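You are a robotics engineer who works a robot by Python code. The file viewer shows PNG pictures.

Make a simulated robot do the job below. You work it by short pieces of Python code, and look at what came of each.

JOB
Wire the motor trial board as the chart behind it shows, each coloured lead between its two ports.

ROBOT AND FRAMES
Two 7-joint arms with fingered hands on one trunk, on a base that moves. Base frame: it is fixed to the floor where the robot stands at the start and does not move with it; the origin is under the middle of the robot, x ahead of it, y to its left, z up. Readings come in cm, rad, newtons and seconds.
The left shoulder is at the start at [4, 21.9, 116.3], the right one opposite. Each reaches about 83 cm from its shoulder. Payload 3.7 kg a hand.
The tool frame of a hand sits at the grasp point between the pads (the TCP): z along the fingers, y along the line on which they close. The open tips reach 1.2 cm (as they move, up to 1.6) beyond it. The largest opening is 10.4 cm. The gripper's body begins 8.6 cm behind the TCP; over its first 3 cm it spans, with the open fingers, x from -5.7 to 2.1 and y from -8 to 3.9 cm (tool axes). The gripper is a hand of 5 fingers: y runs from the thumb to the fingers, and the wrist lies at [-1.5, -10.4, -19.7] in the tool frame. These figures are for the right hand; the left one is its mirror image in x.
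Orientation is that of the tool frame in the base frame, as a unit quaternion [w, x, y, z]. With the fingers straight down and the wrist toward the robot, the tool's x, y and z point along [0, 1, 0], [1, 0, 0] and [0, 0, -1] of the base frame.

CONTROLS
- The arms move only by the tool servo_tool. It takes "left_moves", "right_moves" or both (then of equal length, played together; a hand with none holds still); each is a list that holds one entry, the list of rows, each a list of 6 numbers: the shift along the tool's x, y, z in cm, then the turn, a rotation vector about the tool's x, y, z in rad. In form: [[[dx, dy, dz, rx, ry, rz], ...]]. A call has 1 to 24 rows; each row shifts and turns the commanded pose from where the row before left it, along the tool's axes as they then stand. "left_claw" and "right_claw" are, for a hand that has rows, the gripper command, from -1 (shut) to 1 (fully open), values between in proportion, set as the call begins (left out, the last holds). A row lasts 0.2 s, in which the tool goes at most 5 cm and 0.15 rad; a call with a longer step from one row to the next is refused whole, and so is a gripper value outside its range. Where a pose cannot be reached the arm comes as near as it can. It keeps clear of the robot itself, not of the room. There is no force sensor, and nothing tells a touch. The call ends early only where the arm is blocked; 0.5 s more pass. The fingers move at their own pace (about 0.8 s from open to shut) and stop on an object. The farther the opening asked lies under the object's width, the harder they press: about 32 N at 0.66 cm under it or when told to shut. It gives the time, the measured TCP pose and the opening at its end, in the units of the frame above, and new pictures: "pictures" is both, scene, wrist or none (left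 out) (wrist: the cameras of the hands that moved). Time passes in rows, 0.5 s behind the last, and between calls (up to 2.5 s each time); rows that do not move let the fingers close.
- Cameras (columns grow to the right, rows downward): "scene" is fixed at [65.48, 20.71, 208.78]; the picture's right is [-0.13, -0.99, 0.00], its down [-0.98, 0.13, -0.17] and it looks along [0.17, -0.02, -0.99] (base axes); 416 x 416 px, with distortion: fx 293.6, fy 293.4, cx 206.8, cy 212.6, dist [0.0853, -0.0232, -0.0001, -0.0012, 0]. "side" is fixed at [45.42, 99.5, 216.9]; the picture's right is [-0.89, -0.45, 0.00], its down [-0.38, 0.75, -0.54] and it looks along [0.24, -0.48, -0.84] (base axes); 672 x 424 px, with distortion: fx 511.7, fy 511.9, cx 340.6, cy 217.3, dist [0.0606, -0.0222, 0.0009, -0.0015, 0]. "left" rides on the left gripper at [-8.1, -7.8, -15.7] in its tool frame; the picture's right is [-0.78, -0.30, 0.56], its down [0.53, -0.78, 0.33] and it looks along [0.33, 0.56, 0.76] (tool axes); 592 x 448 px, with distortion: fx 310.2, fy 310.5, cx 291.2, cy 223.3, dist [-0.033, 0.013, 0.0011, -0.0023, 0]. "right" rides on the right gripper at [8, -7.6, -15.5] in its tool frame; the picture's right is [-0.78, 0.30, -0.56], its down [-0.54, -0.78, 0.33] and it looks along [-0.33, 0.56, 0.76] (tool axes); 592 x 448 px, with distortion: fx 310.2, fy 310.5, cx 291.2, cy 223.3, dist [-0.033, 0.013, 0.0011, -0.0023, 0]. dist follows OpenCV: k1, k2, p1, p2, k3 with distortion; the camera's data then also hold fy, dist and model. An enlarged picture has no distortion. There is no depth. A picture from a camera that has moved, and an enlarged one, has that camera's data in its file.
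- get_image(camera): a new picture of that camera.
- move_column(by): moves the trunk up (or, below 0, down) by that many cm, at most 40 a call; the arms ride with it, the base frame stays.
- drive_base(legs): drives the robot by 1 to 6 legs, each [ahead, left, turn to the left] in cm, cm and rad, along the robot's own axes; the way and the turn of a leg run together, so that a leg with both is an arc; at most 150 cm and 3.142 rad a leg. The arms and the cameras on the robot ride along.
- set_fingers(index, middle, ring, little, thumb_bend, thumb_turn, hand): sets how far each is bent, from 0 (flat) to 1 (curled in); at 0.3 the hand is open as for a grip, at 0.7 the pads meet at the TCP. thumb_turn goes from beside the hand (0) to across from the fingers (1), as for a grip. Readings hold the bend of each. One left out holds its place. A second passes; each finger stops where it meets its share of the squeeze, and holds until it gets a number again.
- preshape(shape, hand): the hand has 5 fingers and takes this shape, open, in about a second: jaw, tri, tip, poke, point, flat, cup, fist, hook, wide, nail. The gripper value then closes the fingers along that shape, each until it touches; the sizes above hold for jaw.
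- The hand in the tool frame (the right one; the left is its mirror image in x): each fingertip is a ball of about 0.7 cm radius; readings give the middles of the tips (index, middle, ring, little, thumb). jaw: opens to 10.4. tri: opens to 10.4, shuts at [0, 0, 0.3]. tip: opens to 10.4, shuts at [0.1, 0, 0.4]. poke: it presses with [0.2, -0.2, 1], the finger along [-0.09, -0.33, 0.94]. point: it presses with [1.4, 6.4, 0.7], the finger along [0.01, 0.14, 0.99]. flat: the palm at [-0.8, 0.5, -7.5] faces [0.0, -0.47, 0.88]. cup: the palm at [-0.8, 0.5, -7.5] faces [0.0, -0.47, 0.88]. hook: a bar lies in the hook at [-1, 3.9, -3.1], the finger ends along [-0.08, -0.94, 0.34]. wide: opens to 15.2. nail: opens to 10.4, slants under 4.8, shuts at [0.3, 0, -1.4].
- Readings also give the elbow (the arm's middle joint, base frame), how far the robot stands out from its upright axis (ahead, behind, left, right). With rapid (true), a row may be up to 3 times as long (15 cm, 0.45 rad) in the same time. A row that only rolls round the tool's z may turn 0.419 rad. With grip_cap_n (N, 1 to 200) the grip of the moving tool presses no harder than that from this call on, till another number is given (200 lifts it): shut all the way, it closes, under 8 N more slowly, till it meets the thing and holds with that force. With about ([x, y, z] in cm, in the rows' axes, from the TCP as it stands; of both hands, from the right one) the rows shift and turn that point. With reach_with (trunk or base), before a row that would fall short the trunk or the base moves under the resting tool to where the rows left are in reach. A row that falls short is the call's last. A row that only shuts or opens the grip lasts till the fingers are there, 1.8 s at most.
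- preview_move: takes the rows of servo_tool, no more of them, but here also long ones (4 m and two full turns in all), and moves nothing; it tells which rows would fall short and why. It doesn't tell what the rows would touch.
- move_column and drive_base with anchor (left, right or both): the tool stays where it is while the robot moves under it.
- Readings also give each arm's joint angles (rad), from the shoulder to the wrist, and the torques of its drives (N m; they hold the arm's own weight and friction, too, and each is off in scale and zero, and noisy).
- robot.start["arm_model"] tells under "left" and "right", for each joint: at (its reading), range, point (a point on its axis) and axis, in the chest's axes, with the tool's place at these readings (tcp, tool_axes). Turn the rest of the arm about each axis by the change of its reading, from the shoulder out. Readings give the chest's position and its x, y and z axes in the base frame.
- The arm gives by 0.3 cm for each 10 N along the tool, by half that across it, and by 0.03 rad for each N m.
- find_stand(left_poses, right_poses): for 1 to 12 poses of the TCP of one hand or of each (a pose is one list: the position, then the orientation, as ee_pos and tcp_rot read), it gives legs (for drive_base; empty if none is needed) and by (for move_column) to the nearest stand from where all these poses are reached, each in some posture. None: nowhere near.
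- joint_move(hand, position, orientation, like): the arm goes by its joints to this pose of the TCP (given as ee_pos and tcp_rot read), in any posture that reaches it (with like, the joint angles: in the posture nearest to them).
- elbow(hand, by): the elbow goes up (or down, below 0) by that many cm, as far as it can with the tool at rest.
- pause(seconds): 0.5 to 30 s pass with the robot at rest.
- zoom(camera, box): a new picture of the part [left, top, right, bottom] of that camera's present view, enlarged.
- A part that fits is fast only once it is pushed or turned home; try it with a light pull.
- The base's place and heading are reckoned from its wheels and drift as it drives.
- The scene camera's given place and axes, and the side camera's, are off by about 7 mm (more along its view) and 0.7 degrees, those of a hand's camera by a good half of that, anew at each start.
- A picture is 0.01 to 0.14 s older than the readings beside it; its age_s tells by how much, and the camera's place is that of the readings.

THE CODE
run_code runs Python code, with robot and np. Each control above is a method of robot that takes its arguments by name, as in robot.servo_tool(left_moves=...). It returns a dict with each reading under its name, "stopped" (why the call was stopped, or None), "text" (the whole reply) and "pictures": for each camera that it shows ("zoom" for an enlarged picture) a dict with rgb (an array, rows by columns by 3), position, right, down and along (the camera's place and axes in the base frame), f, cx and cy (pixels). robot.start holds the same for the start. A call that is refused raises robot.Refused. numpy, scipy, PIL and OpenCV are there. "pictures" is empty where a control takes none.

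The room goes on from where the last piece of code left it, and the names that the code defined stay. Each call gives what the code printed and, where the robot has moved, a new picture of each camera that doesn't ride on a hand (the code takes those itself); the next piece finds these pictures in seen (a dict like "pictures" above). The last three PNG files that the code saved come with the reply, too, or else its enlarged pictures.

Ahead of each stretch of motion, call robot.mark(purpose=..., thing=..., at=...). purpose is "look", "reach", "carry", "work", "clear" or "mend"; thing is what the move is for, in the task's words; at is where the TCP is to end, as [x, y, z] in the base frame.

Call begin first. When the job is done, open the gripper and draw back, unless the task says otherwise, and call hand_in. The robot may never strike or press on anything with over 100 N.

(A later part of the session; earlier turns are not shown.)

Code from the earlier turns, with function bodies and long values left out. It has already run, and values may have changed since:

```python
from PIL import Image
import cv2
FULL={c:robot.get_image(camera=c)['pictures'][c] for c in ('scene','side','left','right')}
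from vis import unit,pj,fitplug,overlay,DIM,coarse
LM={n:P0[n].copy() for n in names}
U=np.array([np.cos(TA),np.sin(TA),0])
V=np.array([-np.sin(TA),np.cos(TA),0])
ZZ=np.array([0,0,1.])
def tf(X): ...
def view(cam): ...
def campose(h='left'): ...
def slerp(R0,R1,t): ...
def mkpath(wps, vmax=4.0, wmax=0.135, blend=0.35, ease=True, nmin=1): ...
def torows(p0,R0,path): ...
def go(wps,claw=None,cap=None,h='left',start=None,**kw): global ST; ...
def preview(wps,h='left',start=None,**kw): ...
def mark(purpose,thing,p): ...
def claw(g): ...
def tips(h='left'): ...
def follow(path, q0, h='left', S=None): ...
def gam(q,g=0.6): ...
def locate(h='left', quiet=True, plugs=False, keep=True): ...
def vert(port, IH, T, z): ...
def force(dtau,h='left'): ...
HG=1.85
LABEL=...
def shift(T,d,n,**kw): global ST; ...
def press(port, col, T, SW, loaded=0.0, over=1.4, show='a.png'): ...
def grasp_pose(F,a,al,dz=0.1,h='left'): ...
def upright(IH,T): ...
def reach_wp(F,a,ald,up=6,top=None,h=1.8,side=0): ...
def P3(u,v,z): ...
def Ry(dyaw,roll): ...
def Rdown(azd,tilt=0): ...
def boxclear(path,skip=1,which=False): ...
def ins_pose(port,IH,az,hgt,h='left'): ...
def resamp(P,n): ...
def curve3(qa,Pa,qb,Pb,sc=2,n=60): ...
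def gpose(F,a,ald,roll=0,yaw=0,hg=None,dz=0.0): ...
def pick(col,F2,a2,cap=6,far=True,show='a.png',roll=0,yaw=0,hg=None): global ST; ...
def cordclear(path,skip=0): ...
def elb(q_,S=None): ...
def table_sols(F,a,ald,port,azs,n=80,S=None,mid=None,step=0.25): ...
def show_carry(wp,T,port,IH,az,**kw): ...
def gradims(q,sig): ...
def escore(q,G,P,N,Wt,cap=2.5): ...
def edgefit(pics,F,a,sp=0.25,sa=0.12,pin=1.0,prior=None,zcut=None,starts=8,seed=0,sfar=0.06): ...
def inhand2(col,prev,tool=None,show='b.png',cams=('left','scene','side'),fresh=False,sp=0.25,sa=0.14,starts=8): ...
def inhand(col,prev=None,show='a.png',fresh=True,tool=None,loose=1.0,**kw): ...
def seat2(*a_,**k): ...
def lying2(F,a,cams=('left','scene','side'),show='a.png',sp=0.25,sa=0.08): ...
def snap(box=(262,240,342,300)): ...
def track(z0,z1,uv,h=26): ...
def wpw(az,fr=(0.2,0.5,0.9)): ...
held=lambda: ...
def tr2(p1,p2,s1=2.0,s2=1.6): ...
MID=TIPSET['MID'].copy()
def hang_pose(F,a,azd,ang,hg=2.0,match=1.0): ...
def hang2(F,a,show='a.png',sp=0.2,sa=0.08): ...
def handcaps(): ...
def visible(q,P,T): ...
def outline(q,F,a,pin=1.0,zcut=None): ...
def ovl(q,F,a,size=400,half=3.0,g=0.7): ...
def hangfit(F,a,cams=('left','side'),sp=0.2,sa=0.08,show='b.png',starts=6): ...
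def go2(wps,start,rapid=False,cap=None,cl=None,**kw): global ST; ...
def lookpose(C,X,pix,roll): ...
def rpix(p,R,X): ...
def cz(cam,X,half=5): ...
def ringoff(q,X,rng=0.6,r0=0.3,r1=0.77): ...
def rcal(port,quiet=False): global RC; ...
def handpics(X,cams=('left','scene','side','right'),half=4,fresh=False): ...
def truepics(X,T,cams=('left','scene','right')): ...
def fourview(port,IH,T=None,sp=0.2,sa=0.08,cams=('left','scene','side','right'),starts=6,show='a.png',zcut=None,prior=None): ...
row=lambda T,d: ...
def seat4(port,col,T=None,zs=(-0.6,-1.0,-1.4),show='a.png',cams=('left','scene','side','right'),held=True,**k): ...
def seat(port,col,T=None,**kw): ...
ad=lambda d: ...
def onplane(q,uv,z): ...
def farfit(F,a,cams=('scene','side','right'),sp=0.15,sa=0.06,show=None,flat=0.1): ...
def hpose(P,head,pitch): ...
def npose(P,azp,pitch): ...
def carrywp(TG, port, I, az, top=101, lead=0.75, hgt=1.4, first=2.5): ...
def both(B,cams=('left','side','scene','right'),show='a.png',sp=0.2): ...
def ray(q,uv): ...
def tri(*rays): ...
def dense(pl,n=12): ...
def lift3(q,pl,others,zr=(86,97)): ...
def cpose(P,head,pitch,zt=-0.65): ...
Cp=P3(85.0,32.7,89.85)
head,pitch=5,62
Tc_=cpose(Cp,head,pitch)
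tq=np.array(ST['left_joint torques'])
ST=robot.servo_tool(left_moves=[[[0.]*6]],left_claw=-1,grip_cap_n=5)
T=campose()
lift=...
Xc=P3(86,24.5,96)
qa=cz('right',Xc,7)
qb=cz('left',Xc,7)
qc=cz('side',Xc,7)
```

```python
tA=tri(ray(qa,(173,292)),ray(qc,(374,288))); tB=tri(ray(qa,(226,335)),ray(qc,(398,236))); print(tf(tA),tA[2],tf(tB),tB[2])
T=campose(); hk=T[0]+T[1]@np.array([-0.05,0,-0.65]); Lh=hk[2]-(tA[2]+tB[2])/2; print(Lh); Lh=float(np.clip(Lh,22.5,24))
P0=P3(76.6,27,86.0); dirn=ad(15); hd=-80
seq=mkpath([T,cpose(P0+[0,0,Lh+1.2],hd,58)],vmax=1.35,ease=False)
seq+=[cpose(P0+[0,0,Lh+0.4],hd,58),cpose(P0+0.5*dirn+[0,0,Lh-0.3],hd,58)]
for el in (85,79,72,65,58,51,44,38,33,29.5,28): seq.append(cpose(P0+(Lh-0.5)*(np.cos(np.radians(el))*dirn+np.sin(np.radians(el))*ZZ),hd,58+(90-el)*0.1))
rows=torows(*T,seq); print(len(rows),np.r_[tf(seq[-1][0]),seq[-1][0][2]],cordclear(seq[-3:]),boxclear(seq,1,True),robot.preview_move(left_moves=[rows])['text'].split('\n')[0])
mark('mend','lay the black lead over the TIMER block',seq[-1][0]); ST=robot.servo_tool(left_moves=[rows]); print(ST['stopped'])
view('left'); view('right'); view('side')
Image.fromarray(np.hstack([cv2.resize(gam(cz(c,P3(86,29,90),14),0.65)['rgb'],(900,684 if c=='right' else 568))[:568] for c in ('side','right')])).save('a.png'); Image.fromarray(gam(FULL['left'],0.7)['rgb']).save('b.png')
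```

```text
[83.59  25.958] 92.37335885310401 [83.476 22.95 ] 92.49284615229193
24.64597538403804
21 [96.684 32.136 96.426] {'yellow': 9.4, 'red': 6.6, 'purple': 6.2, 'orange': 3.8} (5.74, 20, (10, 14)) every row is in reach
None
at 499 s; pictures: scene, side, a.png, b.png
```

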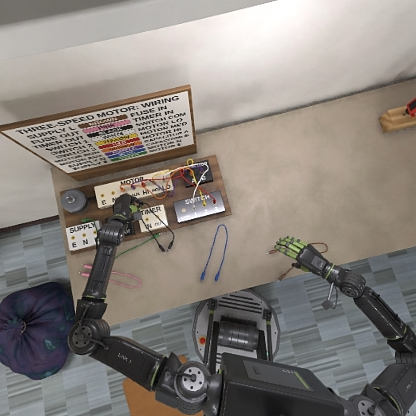

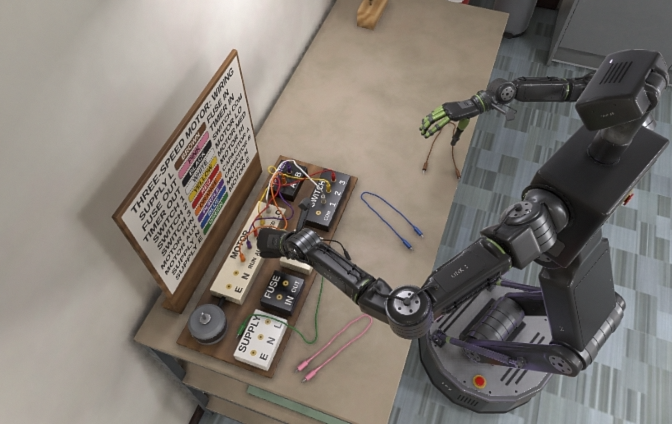

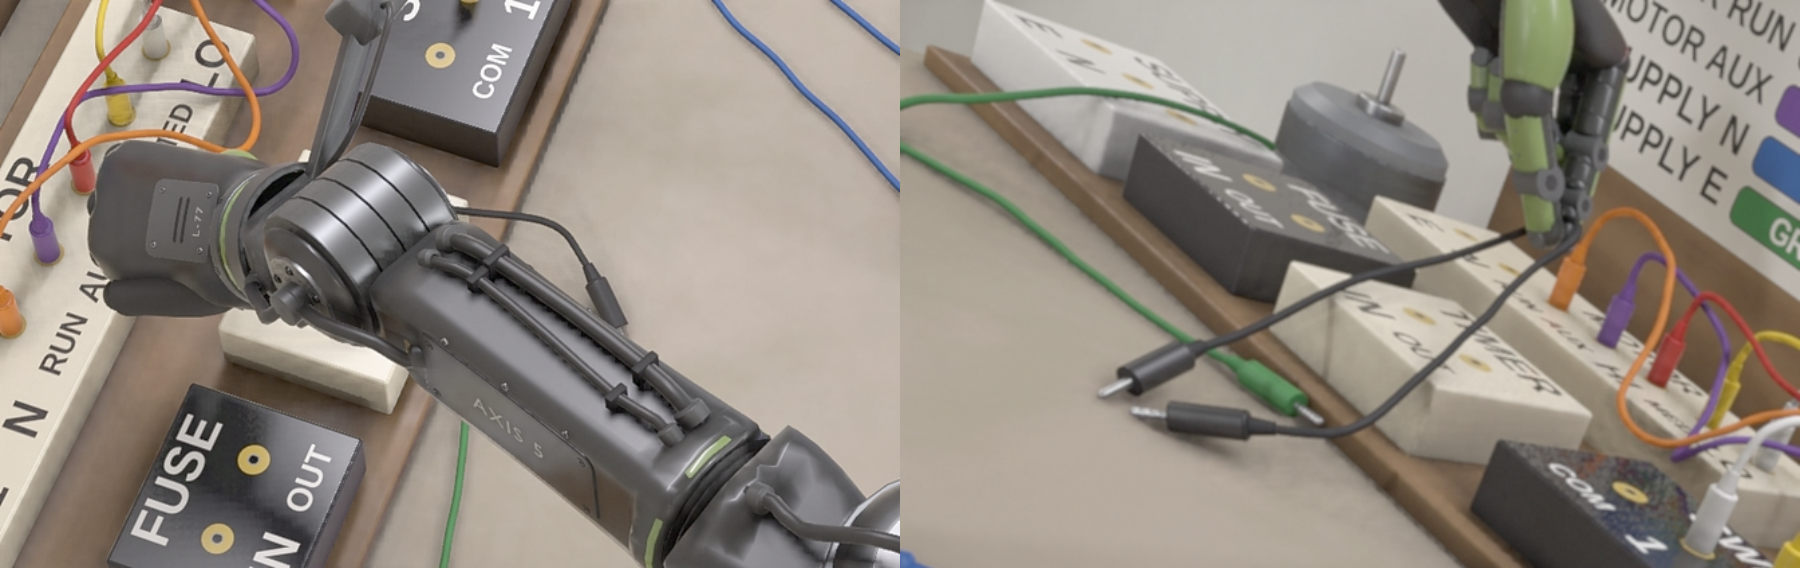

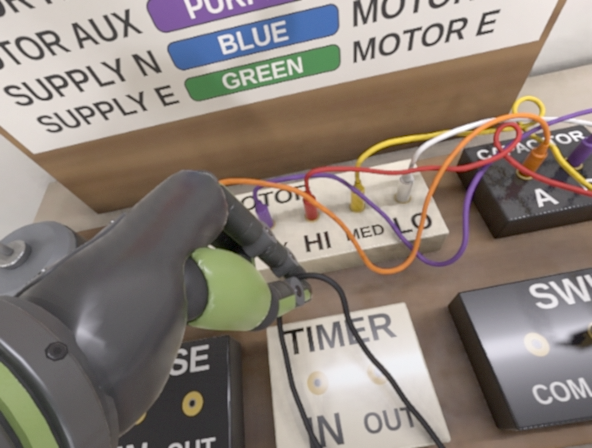

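```python
view('scene'); rcal('TI'); qa=cz('right',P3(80,28,87),7); qc=cz('scene',P3(80,28,87),8)
Image.fromarray(np.hstack([gam(qa,0.65)['rgb'],cv2.resize(gam(qc,0.65)['rgb'],(450,450))])).resize((1563,675)).save('a.png'); print(qc['rgb'].shape)
```

```text
rcal [('TI', [-0.23, -0.16], 0.69), ('TO', [-0.22, -0.17], 0.69)] [ 0.06 -0.14 -0.26]
(416, 416, 3)
at 499 s; pictures: a.png
```

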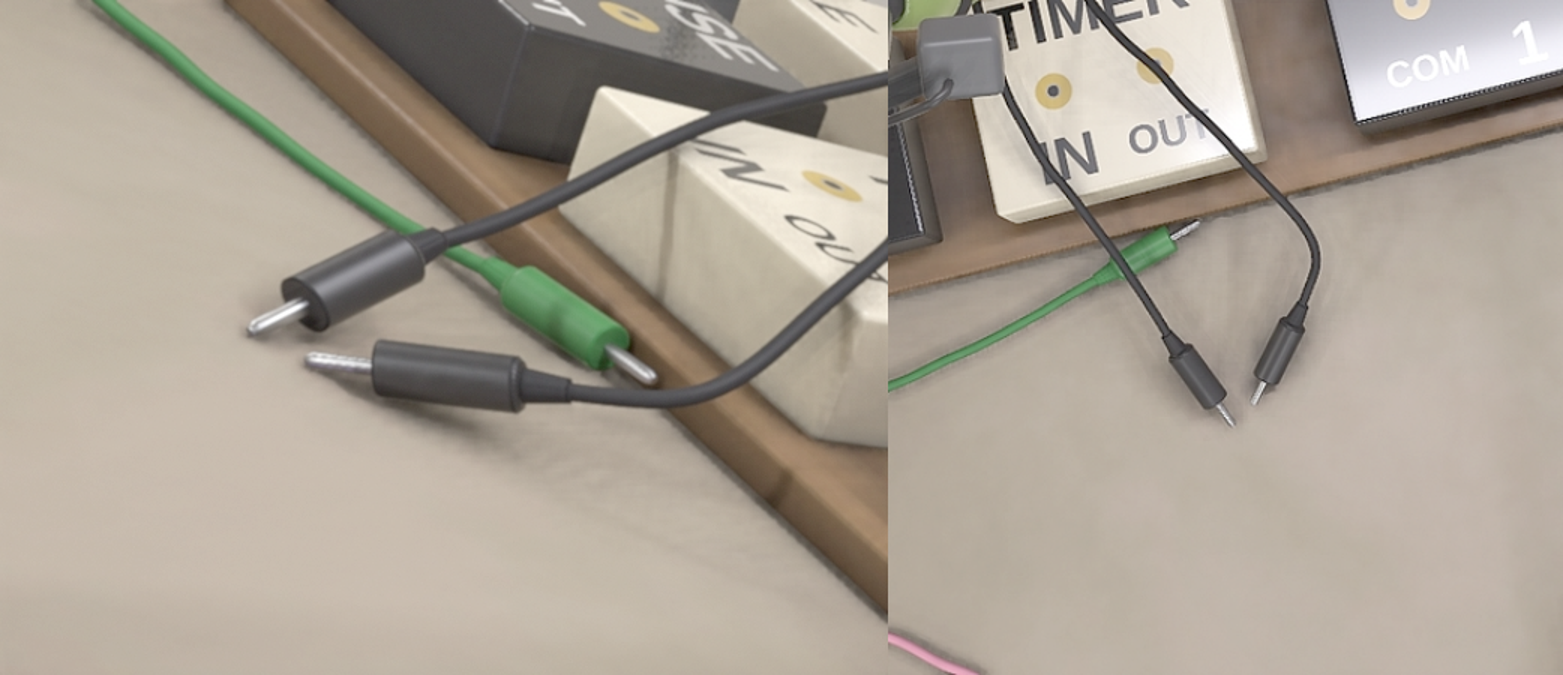

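```python
ks=450/416*1.5; B=[]; ims=[]
for fr,sr,fs,ss in (((304,305),(410,255),(1216,399),(1182,352)),((376,368),(520,385),(1266,382),(1292,326))):
    Fk=tri(ray(qa,np.array(fr)/1.5),ray(qc,(np.array(fs)-[888,0])/ks)); Sk=tri(ray(qa,np.array(sr)/1.5),ray(qc,(np.array(ss)-[888,0])/ks))
    F_,a_,im=farfit(Fk,unit(Fk-Sk),cams=('scene','right'),flat=0.3); B.append((F_,a_)); ims.append(im); print('pinch height',(F_-1.85*a_)[2]-85.9)
Image.fromarray(np.vstack(ims)).save('a.png')
```

```text
farfit u,v [77.56 28.97] rest 0.06 az -158.0 tilt -22.2 [62.8 52.3]
pinch height 1.336423309806662
farfit u,v [77.94 26.76] rest -0.06 az 136.9 tilt -18.9 [67.9 48.4]
pinch height 1.118546365762839
at 499 s; pictures: a.png
```

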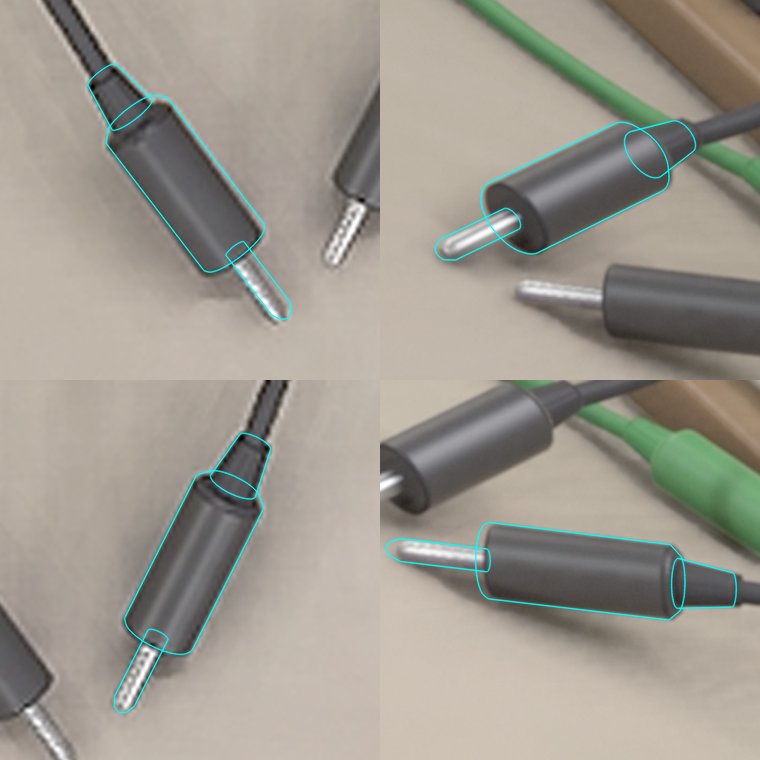

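```python
T=campose(); T1=(T[0]+0.9*U+1.3*V+[0,0,-3.2],T[1]); print(cordclear([T1]),boxclear([T1],1,True))
go2([T1],T,vmax=1.3)
T=campose(); F_,a_=B[1]; pitch=69; pg,Rg=grasp_pose(F_,a_,np.radians(pitch),dz=0)
wp=[(T[0]+[0,0,4],T[1]),(P3(89,28,101),slerp(T[1],Rg,0.45)),(pg+[0,0,8.5],slerp(T[1],Rg,0.95)),(pg+[0,0,5],Rg)]
path=mkpath([T]+wp); qs,e=follow(path+[(pg,Rg)],ST['left_joint angles']); print(len(path),e,qs[-1].round(2),boxclear(path+[(pg,Rg)],1,True),cordclear(path),preview(wp+[(pg,Rg)],start=T)['text'].split('\n')[0])
mark('reach','first plug of the black lead',pg); ST=robot.servo_tool(left_moves=[[[0.]*6]*2+torows(*T,path)],left_claw=claw(1.8),grip_cap_n=7); print(ST['stopped'],tips())
view('left'); view('scene'); view('side'); rcal('WC')
Image.fromarray(np.hstack([cv2.resize(gam(cz(c,P3(84,28,88),10),0.65)['rgb'],(790,600)) for c in ('left','right')])).save('a.png')
```

```text
{'yellow': 9.6, 'red': 6.2, 'purple': 4.5, 'orange': 3.5} (3.23, 0, (10, 5))
go2 4 rows; off [0.18 0.14 0.07] gap 0.0 clock 500.6 q [ 0.81  1.33 -1.    1.28  1.47 -0.57  0.67] (array([-0.13,  0.32,  0.38]), array([-0.01, -0.68,  0.34]))
11 1.0638028676892893e-09 [ 1.25  0.95 -1.68  1.72  0.91 -1.84  1.96] (1.77, 11, (10, 7)) {'yellow': 9.7, 'red': 6.4, 'purple': 4.9, 'orange': 3.3} every row is in reach
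None (array([0.04, 1.64, 0.43]), array([ 0.01, -1.83,  0.3 ]))
rcal [('WC', [-0.02, 0.0], 0.85)] [ 0.07 -0.15 -0.25]
at 505 s; pictures: scene, side, a.png
```

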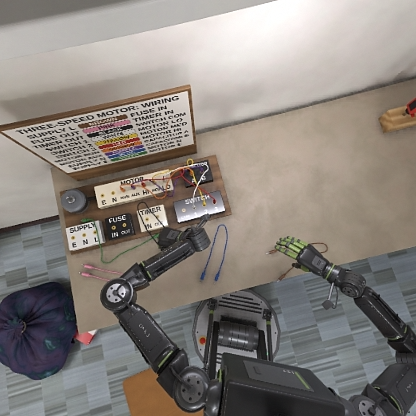

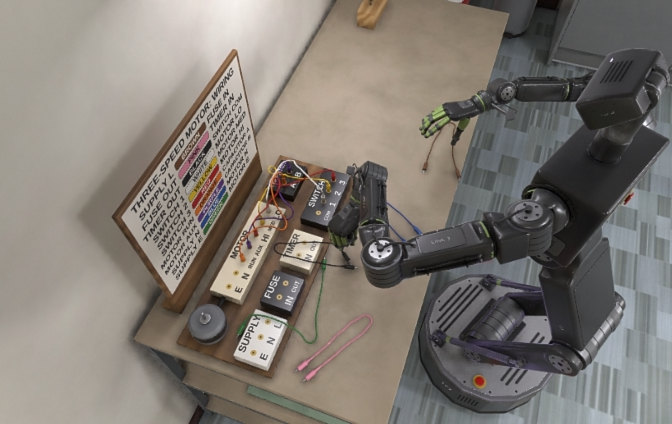

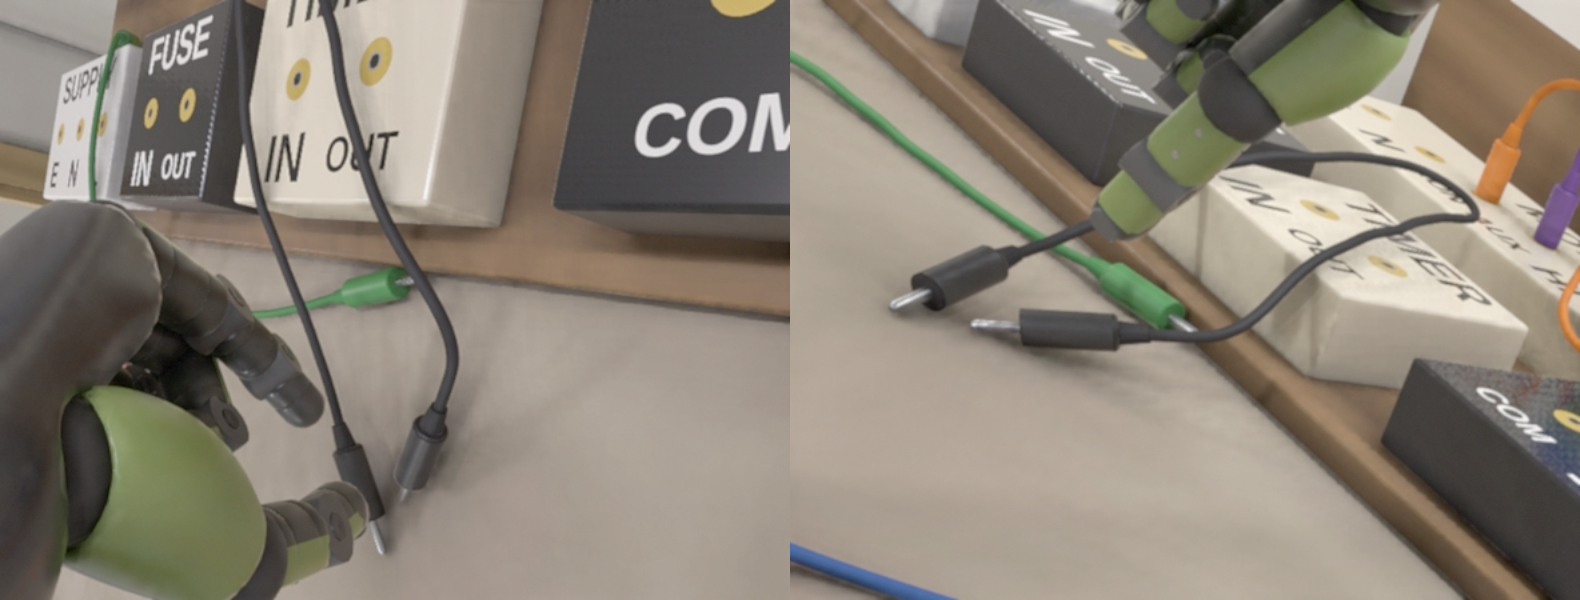

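```python
qa=cz('right',P3(84,28,88),10); qb=cz('left',P3(84,28,88),10); kk=790/592; B=[]
for fr,sr,fl,sl in (((930,292),(1003,262),(372,515),(348,450)),((1022,326),(1118,332),(412,482),(432,422))):
    Fk=tri(ray(qa,(np.array(fr)-[790,0])/kk),ray(qb,np.array(fl)/kk)); Sk=tri(ray(qa,(np.array(sr)-[790,0])/kk),ray(qb,np.array(sl)/kk)); B.append((Fk,unit(Fk-Sk)))
B=both(B,cams=('left','side','right'),sp=0.3)
F_,a_=B[1]; tilt=-np.degrees(np.arcsin(a_[2])); pitch=tilt+50; pg,Rg=grasp_pose(F_,a_,np.radians(pitch),dz=0); print(pitch,(F_-1.85*a_)[2]-85.9,boxclear([(pg,Rg)],1,True))
ti=pg+Rg@tips()[0]; d=ti-B[0][0]; print('index to other plug',np.linalg.norm(d-(d@B[0][1])*B[0][1]))
```

```text
[47.4 27.8 47.8] [-0.02 -0.13 -0.15] [-0.12  0.1   0.04] az -163.7 tilt -24.5 rest 0.04
[46.5 39.9 53.1] [ 0.01 -0.16 -0.05] [ 0.03  0.22 -0.1 ] az 149.8 tilt -19.1 rest 0.05
69.09421816557227 1.2352411136559596 (1.89, 0, (10, 7))
index to other plug 2.4800139562118986
at 505 s; pictures: a.png
```

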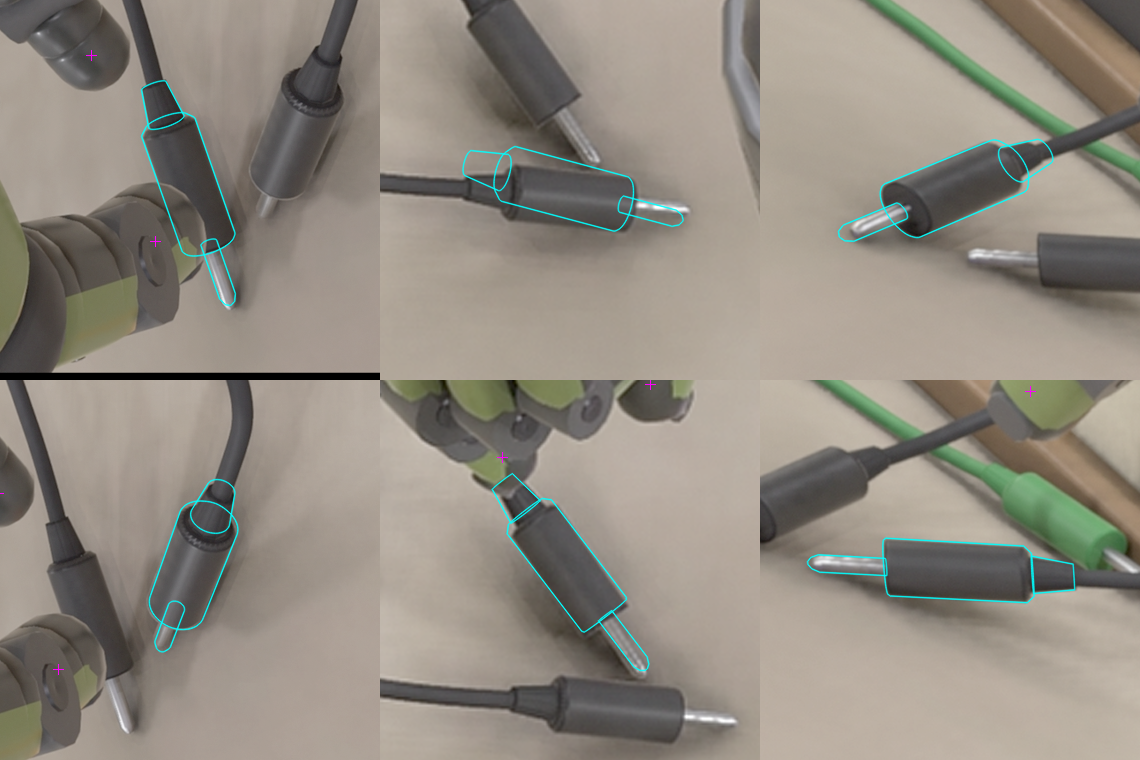

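```python
def cpick(col,F,a,pitch,cams=('left','side','right'),cap=7,yaw=0,roll=0,hg=1.85,want=0.02):
    global ST
    pg,R=gpose(F,a,pitch,roll,yaw,hg); T=campose(); d=np.linalg.norm(pg-T[0])
    go(([(pg+[0,0,1.6],R)] if d>2.3 else [])+[(pg+[0,0,0.0],R)],start=T,vmax=1.6 if d>2.3 else 0.8,blend=0.2)
    for it in range(2):
        F,a,e,n=hangfit(F,a,cams=cams,sp=0.2,sa=0.05); T=campose(); e=e-(hg-HG)*-a; d=-e+want*n; d=d-(d@a)*a*0.6
        if it or abs(d@n)<0.15 and abs(d@T[1][:,1])<0.25: break
        shift(T,d,1)
    ST=robot.servo_tool(left_moves=[[row(T,d),[0.]*6,[0.]*6]],left_claw=-1,grip_cap_n=cap); print('shut',ST['left_finger_gap'],tips())
    view('left'); T=campose(); IH=inhand2(col,(T[1].T@(F-T[0]),T[1].T@a),cams=cams,show='a.png',sp=0.2,sa=0.08); return campose(),IH
TG,IH=cpick('black',F_,a_,pitch)
for az in (-12,-20):
    wp=carrywp(TG,'WC',IH,az,top=98); show_carry(wp,TG,'WC',IH,az,vmax=3,wmax=0.12)
```

```text
go 5 rows; off [-0.03  0.1   0.02] [ 0.1 -0.1  0.1] gap 2.0 q [1.28, 0.92, -1.69, 1.61, 1.03, -1.88, 2.09]
hangfit [39.6 15.  27.2] [ 0.05 -0.12 -0.11] rest 0.10 tips inside of axis -0.00 side 0.15 along 0.09 [0.75 0.03 0.66]
shut 0.81 (array([-0.09,  0.96,  0.37]), array([ 0.02, -1.23,  0.32]))
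inhand2 al 48.6 yaw -0.1 h 1.82 off 0.08 y 0.03 tip [ 2.45 -0.11  2.43] [ 0.04 -0.03 -0.03] [28.3 17.3 30.6] [-82.5, -82.2, -75.6, -75.5]
-12 14 e 0.00 [ 0.99  0.86 -1.33  1.79  0.21 -1.8   2.94] mg 0.05 ac 11.6 (2.22, 10, (11, 20)) {'yellow': 6.2, 'red': 8.2, 'purple': 7.3, 'orange': 10.2} every row is in reach
-20 14 e 0.00 [ 1.08  0.95 -1.47  1.86  0.23 -1.65  2.95] mg 0.05 ac 11.7 (2.55, 10, (11, 20)) {'yellow': 6.5, 'red': 8.2, 'purple': 7.3, 'orange': 9.9} every row is in reach
at 508 s; pictures: scene, side, b.png, a.png
```

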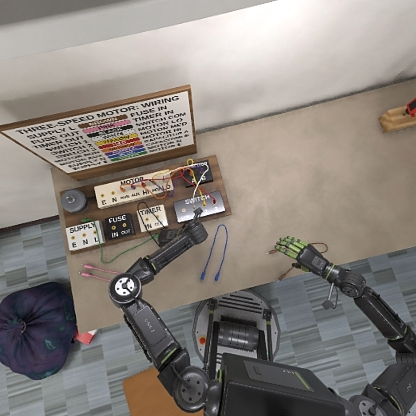

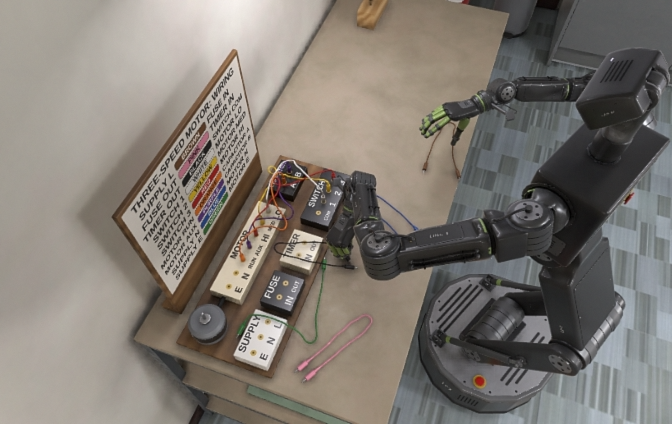

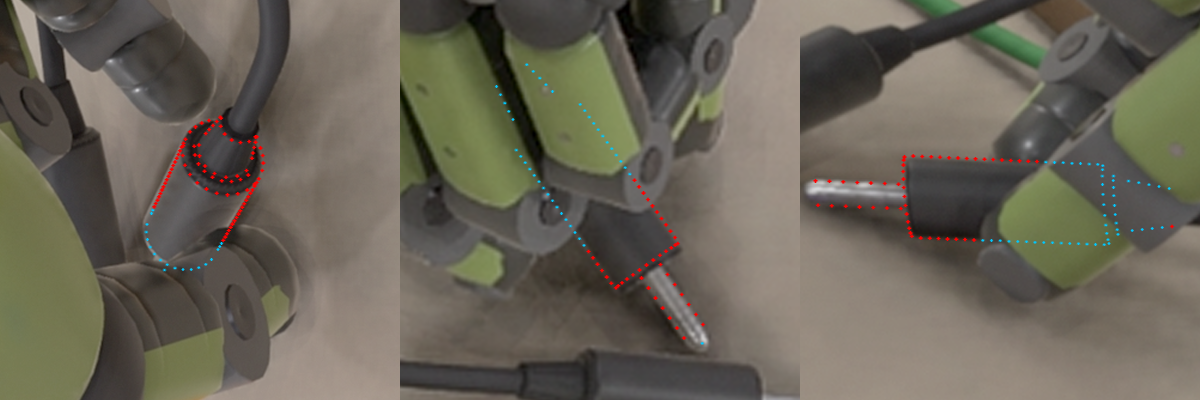

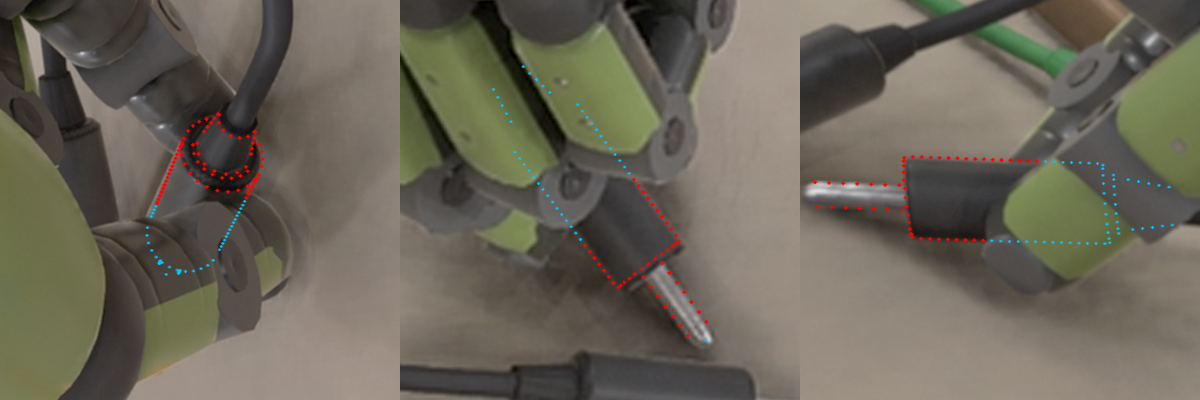

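```python
az=-15; wp=carrywp(TG,'WC',IH,az,top=98,hgt=1.0); assert show_carry(wp,TG,'WC',IH,az,vmax=3,wmax=0.12)
mark('carry','black lead to SWITCH COM',wp[-1][0]); go2(wp,TG,vmax=3,wmax=0.12); print(held())
if held(): T,IH2,pics=fourview('WC',IH,sp=0.25,sa=0.12,starts=10)
```

```text
-15 14 e 0.00 [ 1.01  0.89 -1.37  1.81  0.21 -1.74  2.95] mg 0.05 ac 11.6 (2.1, 10, (11, 20)) {'yellow': 6.2, 'red': 8.2, 'purple': 7.1, 'orange': 9.9} every row is in reach
go2 14 rows; off [-0.03  0.09  0.17] gap 0.6 clock 511.0 q [ 1.11  0.91 -1.5   1.83  0.27 -1.74  3.01] (array([-0.09,  0.96,  0.37]), array([-0.02, -1.16,  0.3 ]))
True
[22.2 31.6 24.6 30.7] [-0.01  0.02 -0.01] tip u -0.14 v -0.01 z 0.96 lean u -2.3 v -1.7 [ 1.51 -0.07  1.57] [ 0.77 -0.04  0.64]
at 511 s; pictures: scene, side, a.png
```

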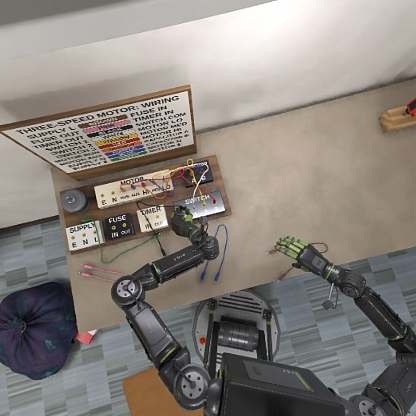

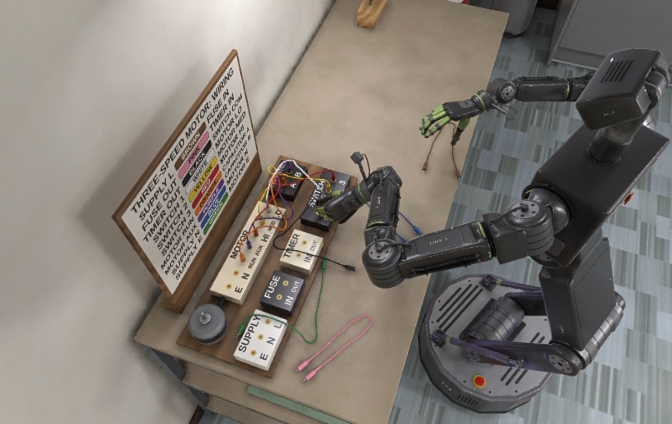

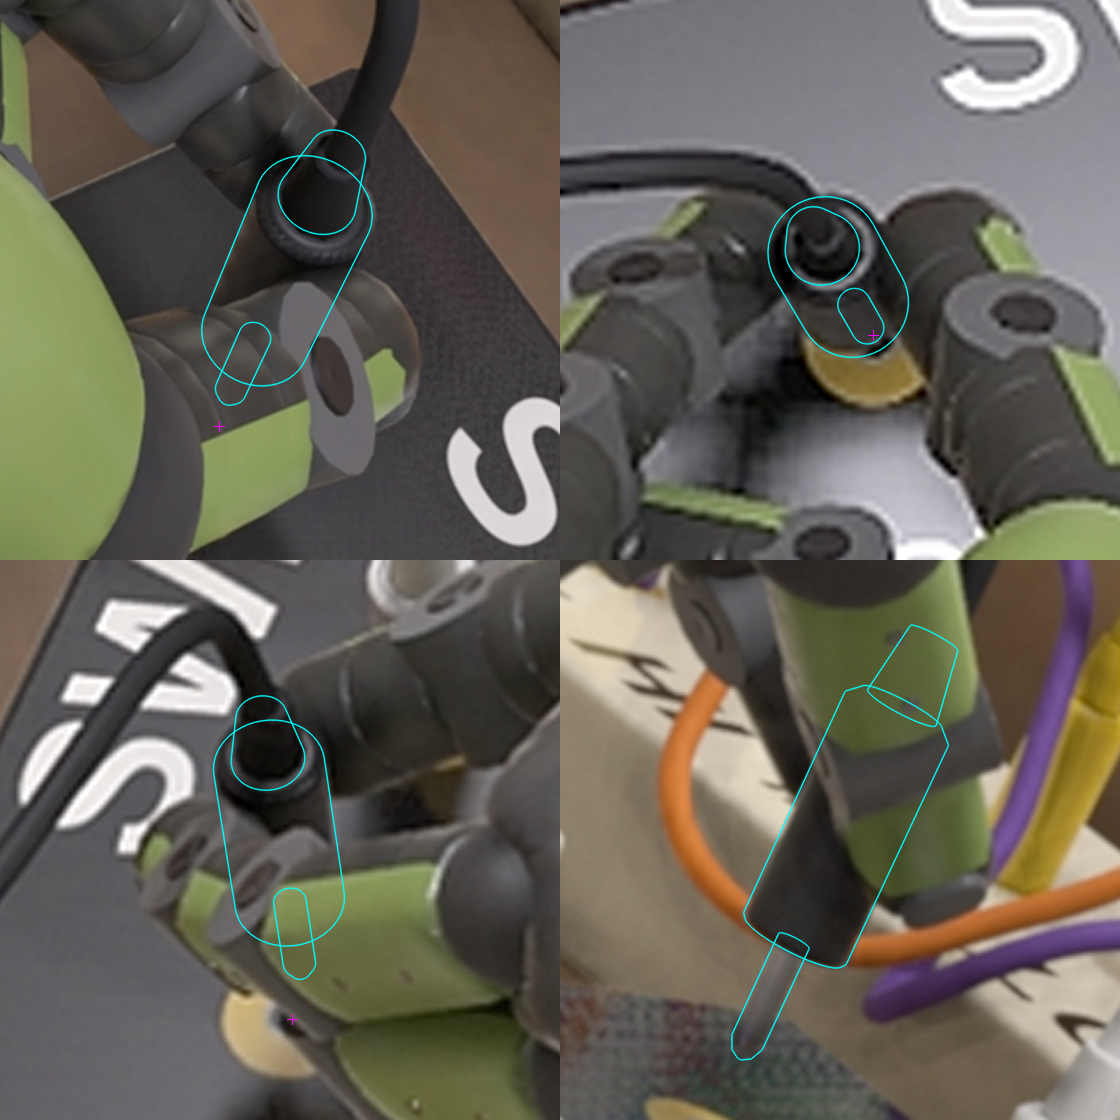

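```python
def enter4(port,col,IH,T,az,cams=('left','scene','side','right')):
    global ST
    X=LM[port]; mark('work',col+' lead into '+LABEL[port],ins_pose(port,IH,az,-1.42)[0])
    for it in range(3):
        e=T[0]+T[1]@(IH[0]+1.42*IH[1])-X; a=T[1]@IH[1]; lean=np.degrees(np.hypot(a[0],a[1]))
        if np.hypot(*e[:2])<0.2 and e[2]<0.55 and lean<4.5: break
        go2([vert(port,IH,(None,slerp(T[1],upright(IH,T),0.8) if lean>2.5 else T[1]),0.3)],T,vmax=0.45,wmax=0.04,ease=False)
        T,IH,pics=fourview(port,IH,sp=0.15,sa=0.05,cams=cams,show='b.png')
    e=T[0]+T[1]@(IH[0]+1.42*IH[1])-X; assert np.hypot(*e[:2])<0.24 and e[2]>0.05,'aim'
    tq=np.array(ST['left_joint torques']); d1=np.r_[-e[:2],-max(0,e[2]-0.15)]
    ST=robot.servo_tool(left_moves=[[row(T,d1)]+[row(T,-0.24*ZZ)]*3]); fo=force(np.array(ST['left_joint torques'])-tq); print(tips(),fo)
    T,IH,pics=fourview(port,IH,sp=0.15,sa=0.05,cams=cams,zcut=X[2]); e=T[0]+T[1]@(IH[0]+1.42*IH[1])-X
    assert e[2]<-0.25 and np.hypot(*e[:2])<0.2,'not entered'
    shift(T,[0,0,-(e[2]+0.8+0.15)],2); fo=force(np.array(ST['left_joint torques'])-tq)
    T=locate(keep=False); SW=seat4(port,col,T,zs=(-0.6,-0.9),show='c.png',cams=cams); e=T[0]+T[1]@MID-(SW[0]-1.8*SW[1]); f=unit([T[1][0,2],T[1][1,2],0])
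    print('force',fo,'pinch rel plug: fw %.2f side %.2f up %.2f'%(e@f,e@np.cross(ZZ,f),e[2]),tips()); return T,SW
T,SW=enter4('WC','black',IH2,T,az)
```

```text
go2 2 rows; off [-0.11 -0.06  0.14] gap 0.6 clock 511.9 q [ 1.07  0.89 -1.48  1.82  0.21 -1.75  3.01] (array([-0.09,  0.96,  0.37]), array([-0.02, -1.16,  0.3 ]))
[21.3 33.4 20.7 27.2] [-0.04  0.01 -0.01] tip u -0.01 v -0.20 z 0.33 lean u 0.0 v -1.4 [ 1.45 -0.09  1.64] [ 0.76 -0.05  0.65]
go2 1 rows; off [0.07 0.25 0.11] gap 0.6 clock 512.5 q [ 1.04  0.9  -1.44  1.83  0.2  -1.75  2.99] (array([-0.09,  0.96,  0.37]), array([-0.02, -1.16,  0.3 ]))
[24.  28.4 20.2 27.3] [-0.01  0.04 -0.  ] tip u 0.00 v 0.20 z 0.29 lean u -0.1 v 0.2 [ 1.52 -0.02  1.61] [ 0.77 -0.02  0.64]
go2 1 rows; off [ 0.1   0.05 -0.02] gap 0.6 clock 513.1 q [ 1.02  0.89 -1.41  1.82  0.18 -1.75  2.97] (array([-0.09,  0.96,  0.37]), array([-0.02, -1.16,  0.3 ]))
[22.1 33.7 20.1 25.8] [-0.01  0.02  0.  ] tip u -0.05 v -0.14 z 0.22 lean u -1.5 v -1.1 [ 1.5  -0.12  1.58] [ 0.78 -0.05  0.63]
(array([-0.09,  0.96,  0.37]), array([-0.09, -1.25,  0.27])) [2.8 0.6 0.4]
[22.3 26.4 25.7 23.8] [0.01 0.   0.01] tip u -0.09 v -0.02 z -0.31 lean u -4.3 v -1.4 [ 1.53 -0.11  1.49] [ 0.8  -0.07  0.59]
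seat4 WC black gap 0.86 lean u -2.6 v -1.2 [20.6 31.8 24.8 21.6] [ 0.    0.01 -0.02]
force [0.1 0.7 5.6] pinch rel plug: fw -0.01 side -0.04 up 0.16 (array([-0.09,  0.96,  0.37]), array([-0.09, -1.25,  0.27]))
at 515 s; pictures: scene, side, b.png, a.png, c.png
```

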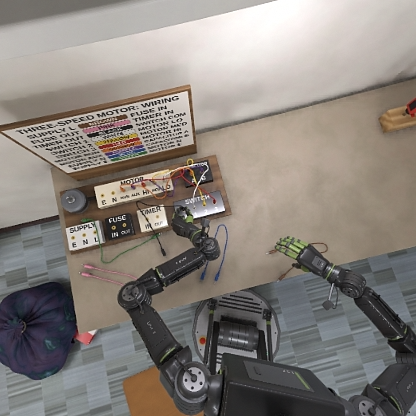

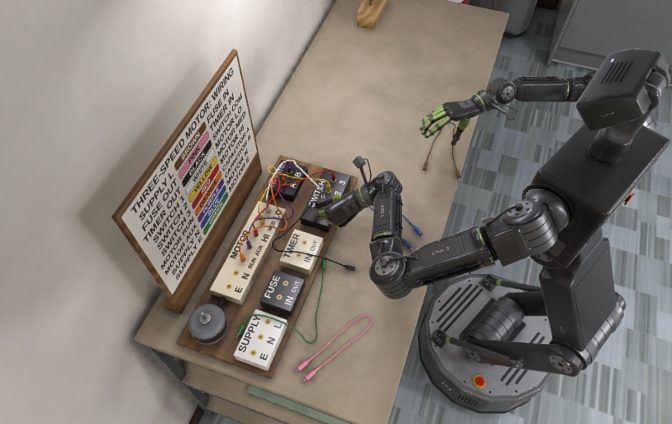

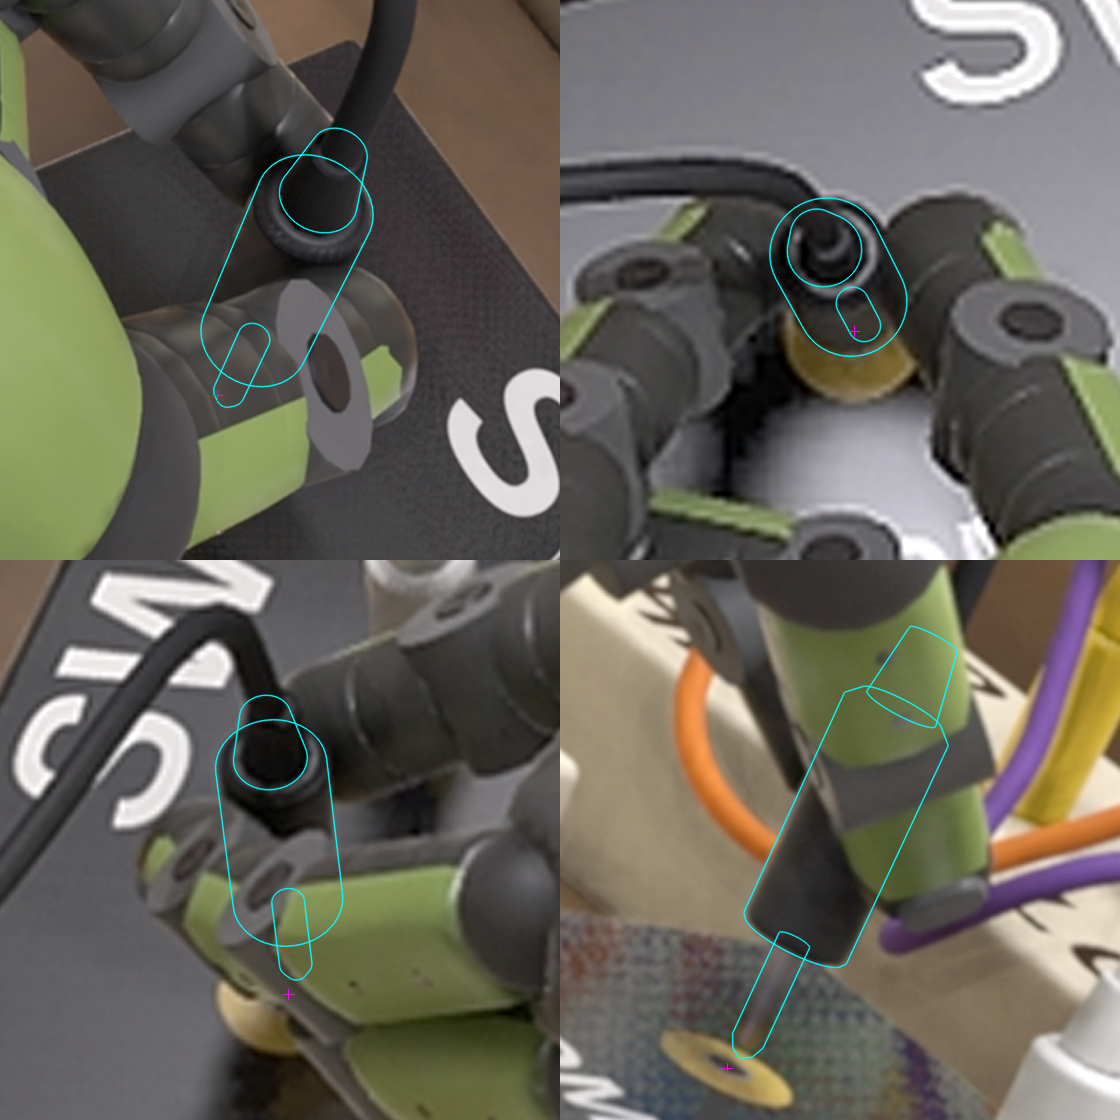

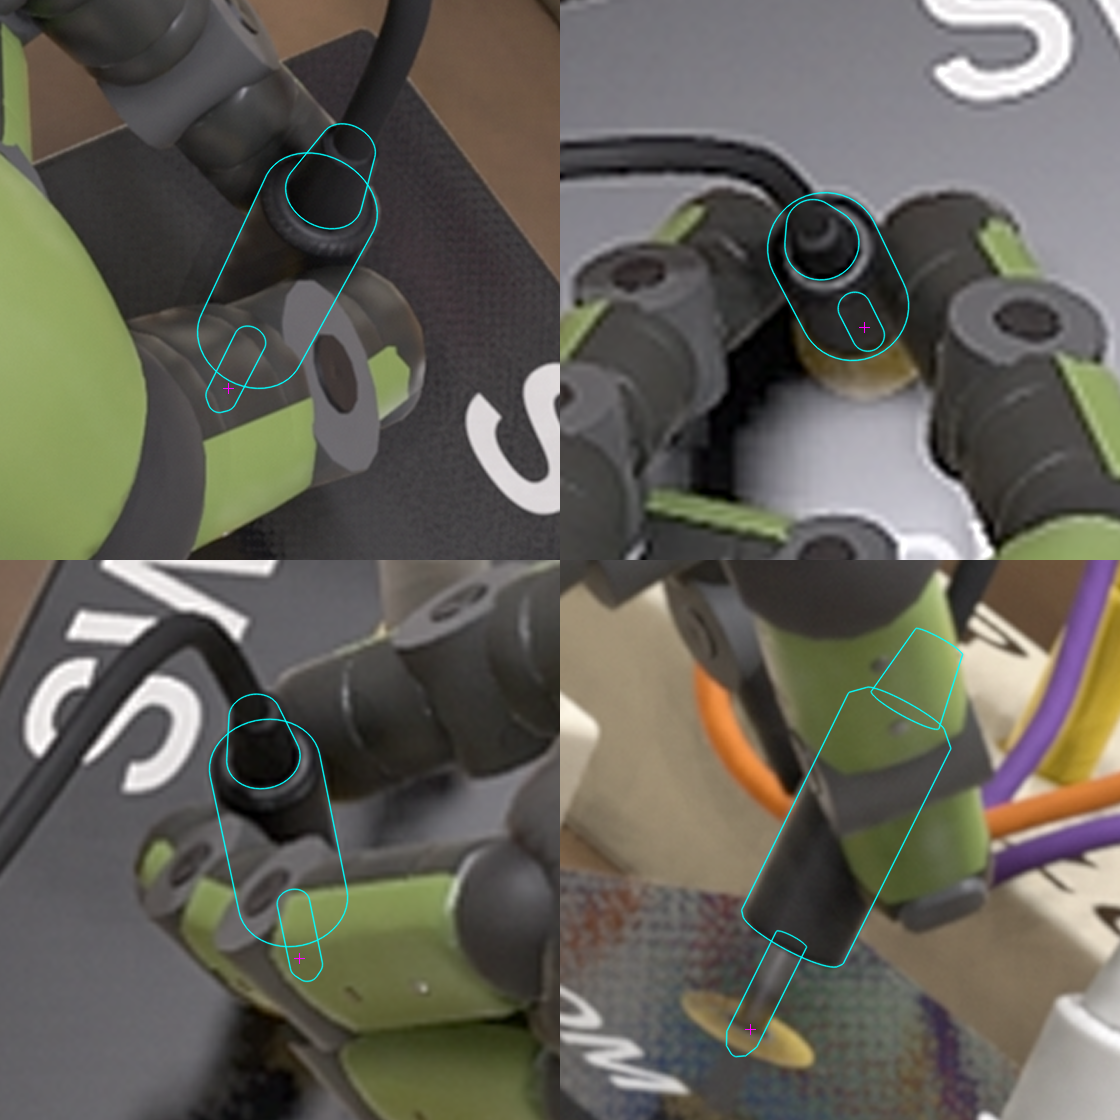

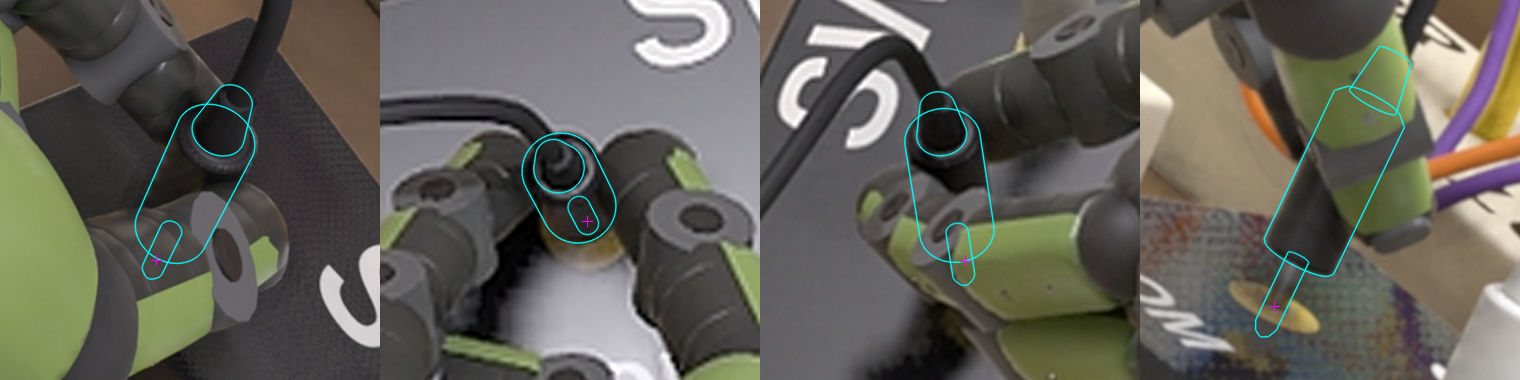

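```python
print(boxclear([(T[0]-[0,0,0.9],T[1])],1,True))
T,SW,load=press('WC','black',T,SW,0.3,1.8,show='a.png'); gap=SW[0][2]-LM['WC'][2]
q=cz('right',LM['WC']+[0,0,1],3); Image.fromarray(gam(q,0.6)['rgb']).save('b.png')
```

```text
(0.98, 0, (2, 0))
rcal: no ring
seat4 WC black gap 0.33 lean u -0.8 v -4.0 [14.6 29.6 26.1 13.2] [ 0.02 -0.02 -0.01]
force [-2.2 -0.9 14.7] load 1.13 pinch rel plug: fw 0.00 side -0.18 up -0.41
at 517 s; pictures: scene, side, a.png, b.png
```

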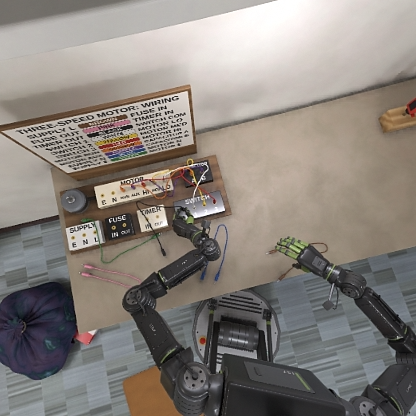

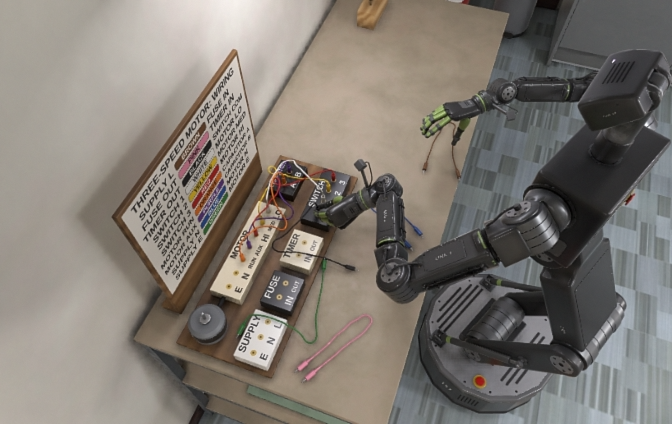

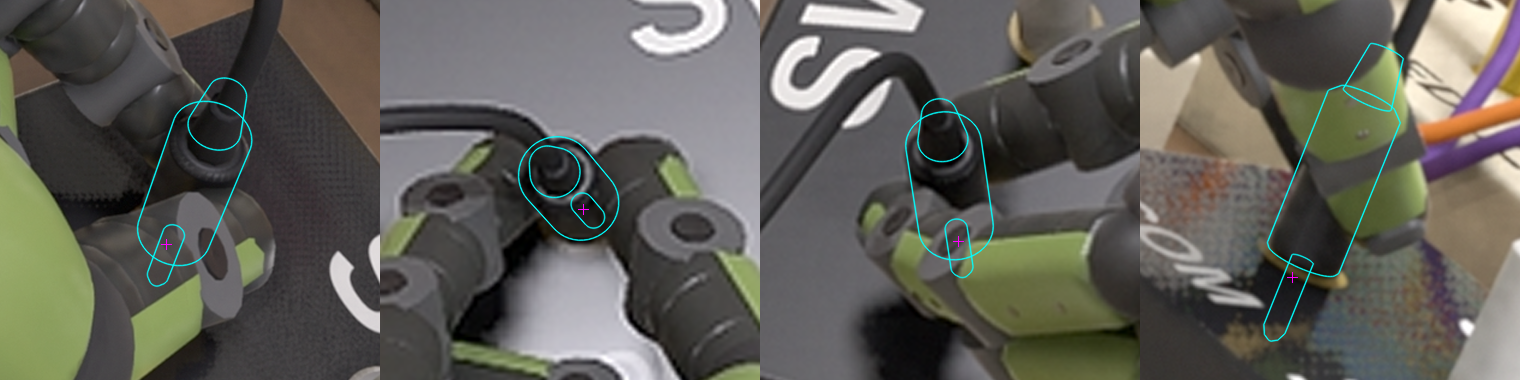

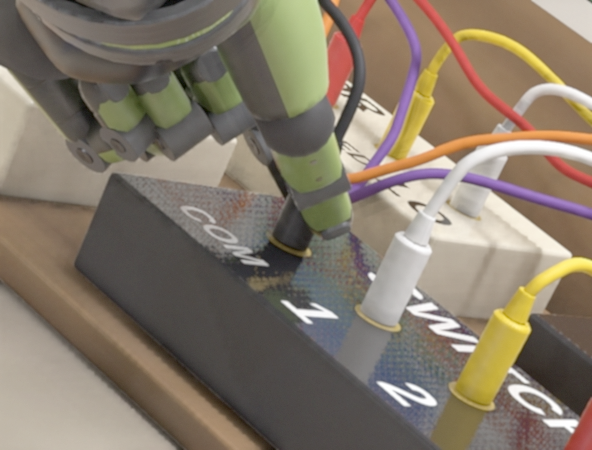

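```python
def ringpic(port,name='b.png',others=()):
    view('right'); ims=[]
    for k in (port,)+tuple(others):
        q=cz('right',LM[k]+[0,0,0.8],3); x,y=pj(q,LM[k][None]+[0,0,0.6])[0].round().astype(int); ims.append(cv2.resize(gam(q,0.6)['rgb'][max(0,y-60):y+60,max(0,x-60):x+60],(480,480),interpolation=cv2.INTER_CUBIC))
    if name: Image.fromarray(np.hstack(ims)).save(name)
    return np.hstack(ims)
im0=ringpic('WC',None)
mark('work','light pull on the black plug',T[0]+[0,0,0.1]); tq=np.array(ST['left_joint torques']); shift(T,[0,0,load+0.3],3); print(force(np.array(ST['left_joint torques'])-tq),tips())
Image.fromarray(np.hstack([im0,ringpic('WC',None,('W1',))])).save('b.png'); T=locate(keep=False)
```

```text
[  5.   -1.1 -19.7] (array([-0.09,  0.96,  0.37]), array([-0.13, -0.89,  0.21]))
at 518 s; pictures: scene, side, b.png
```

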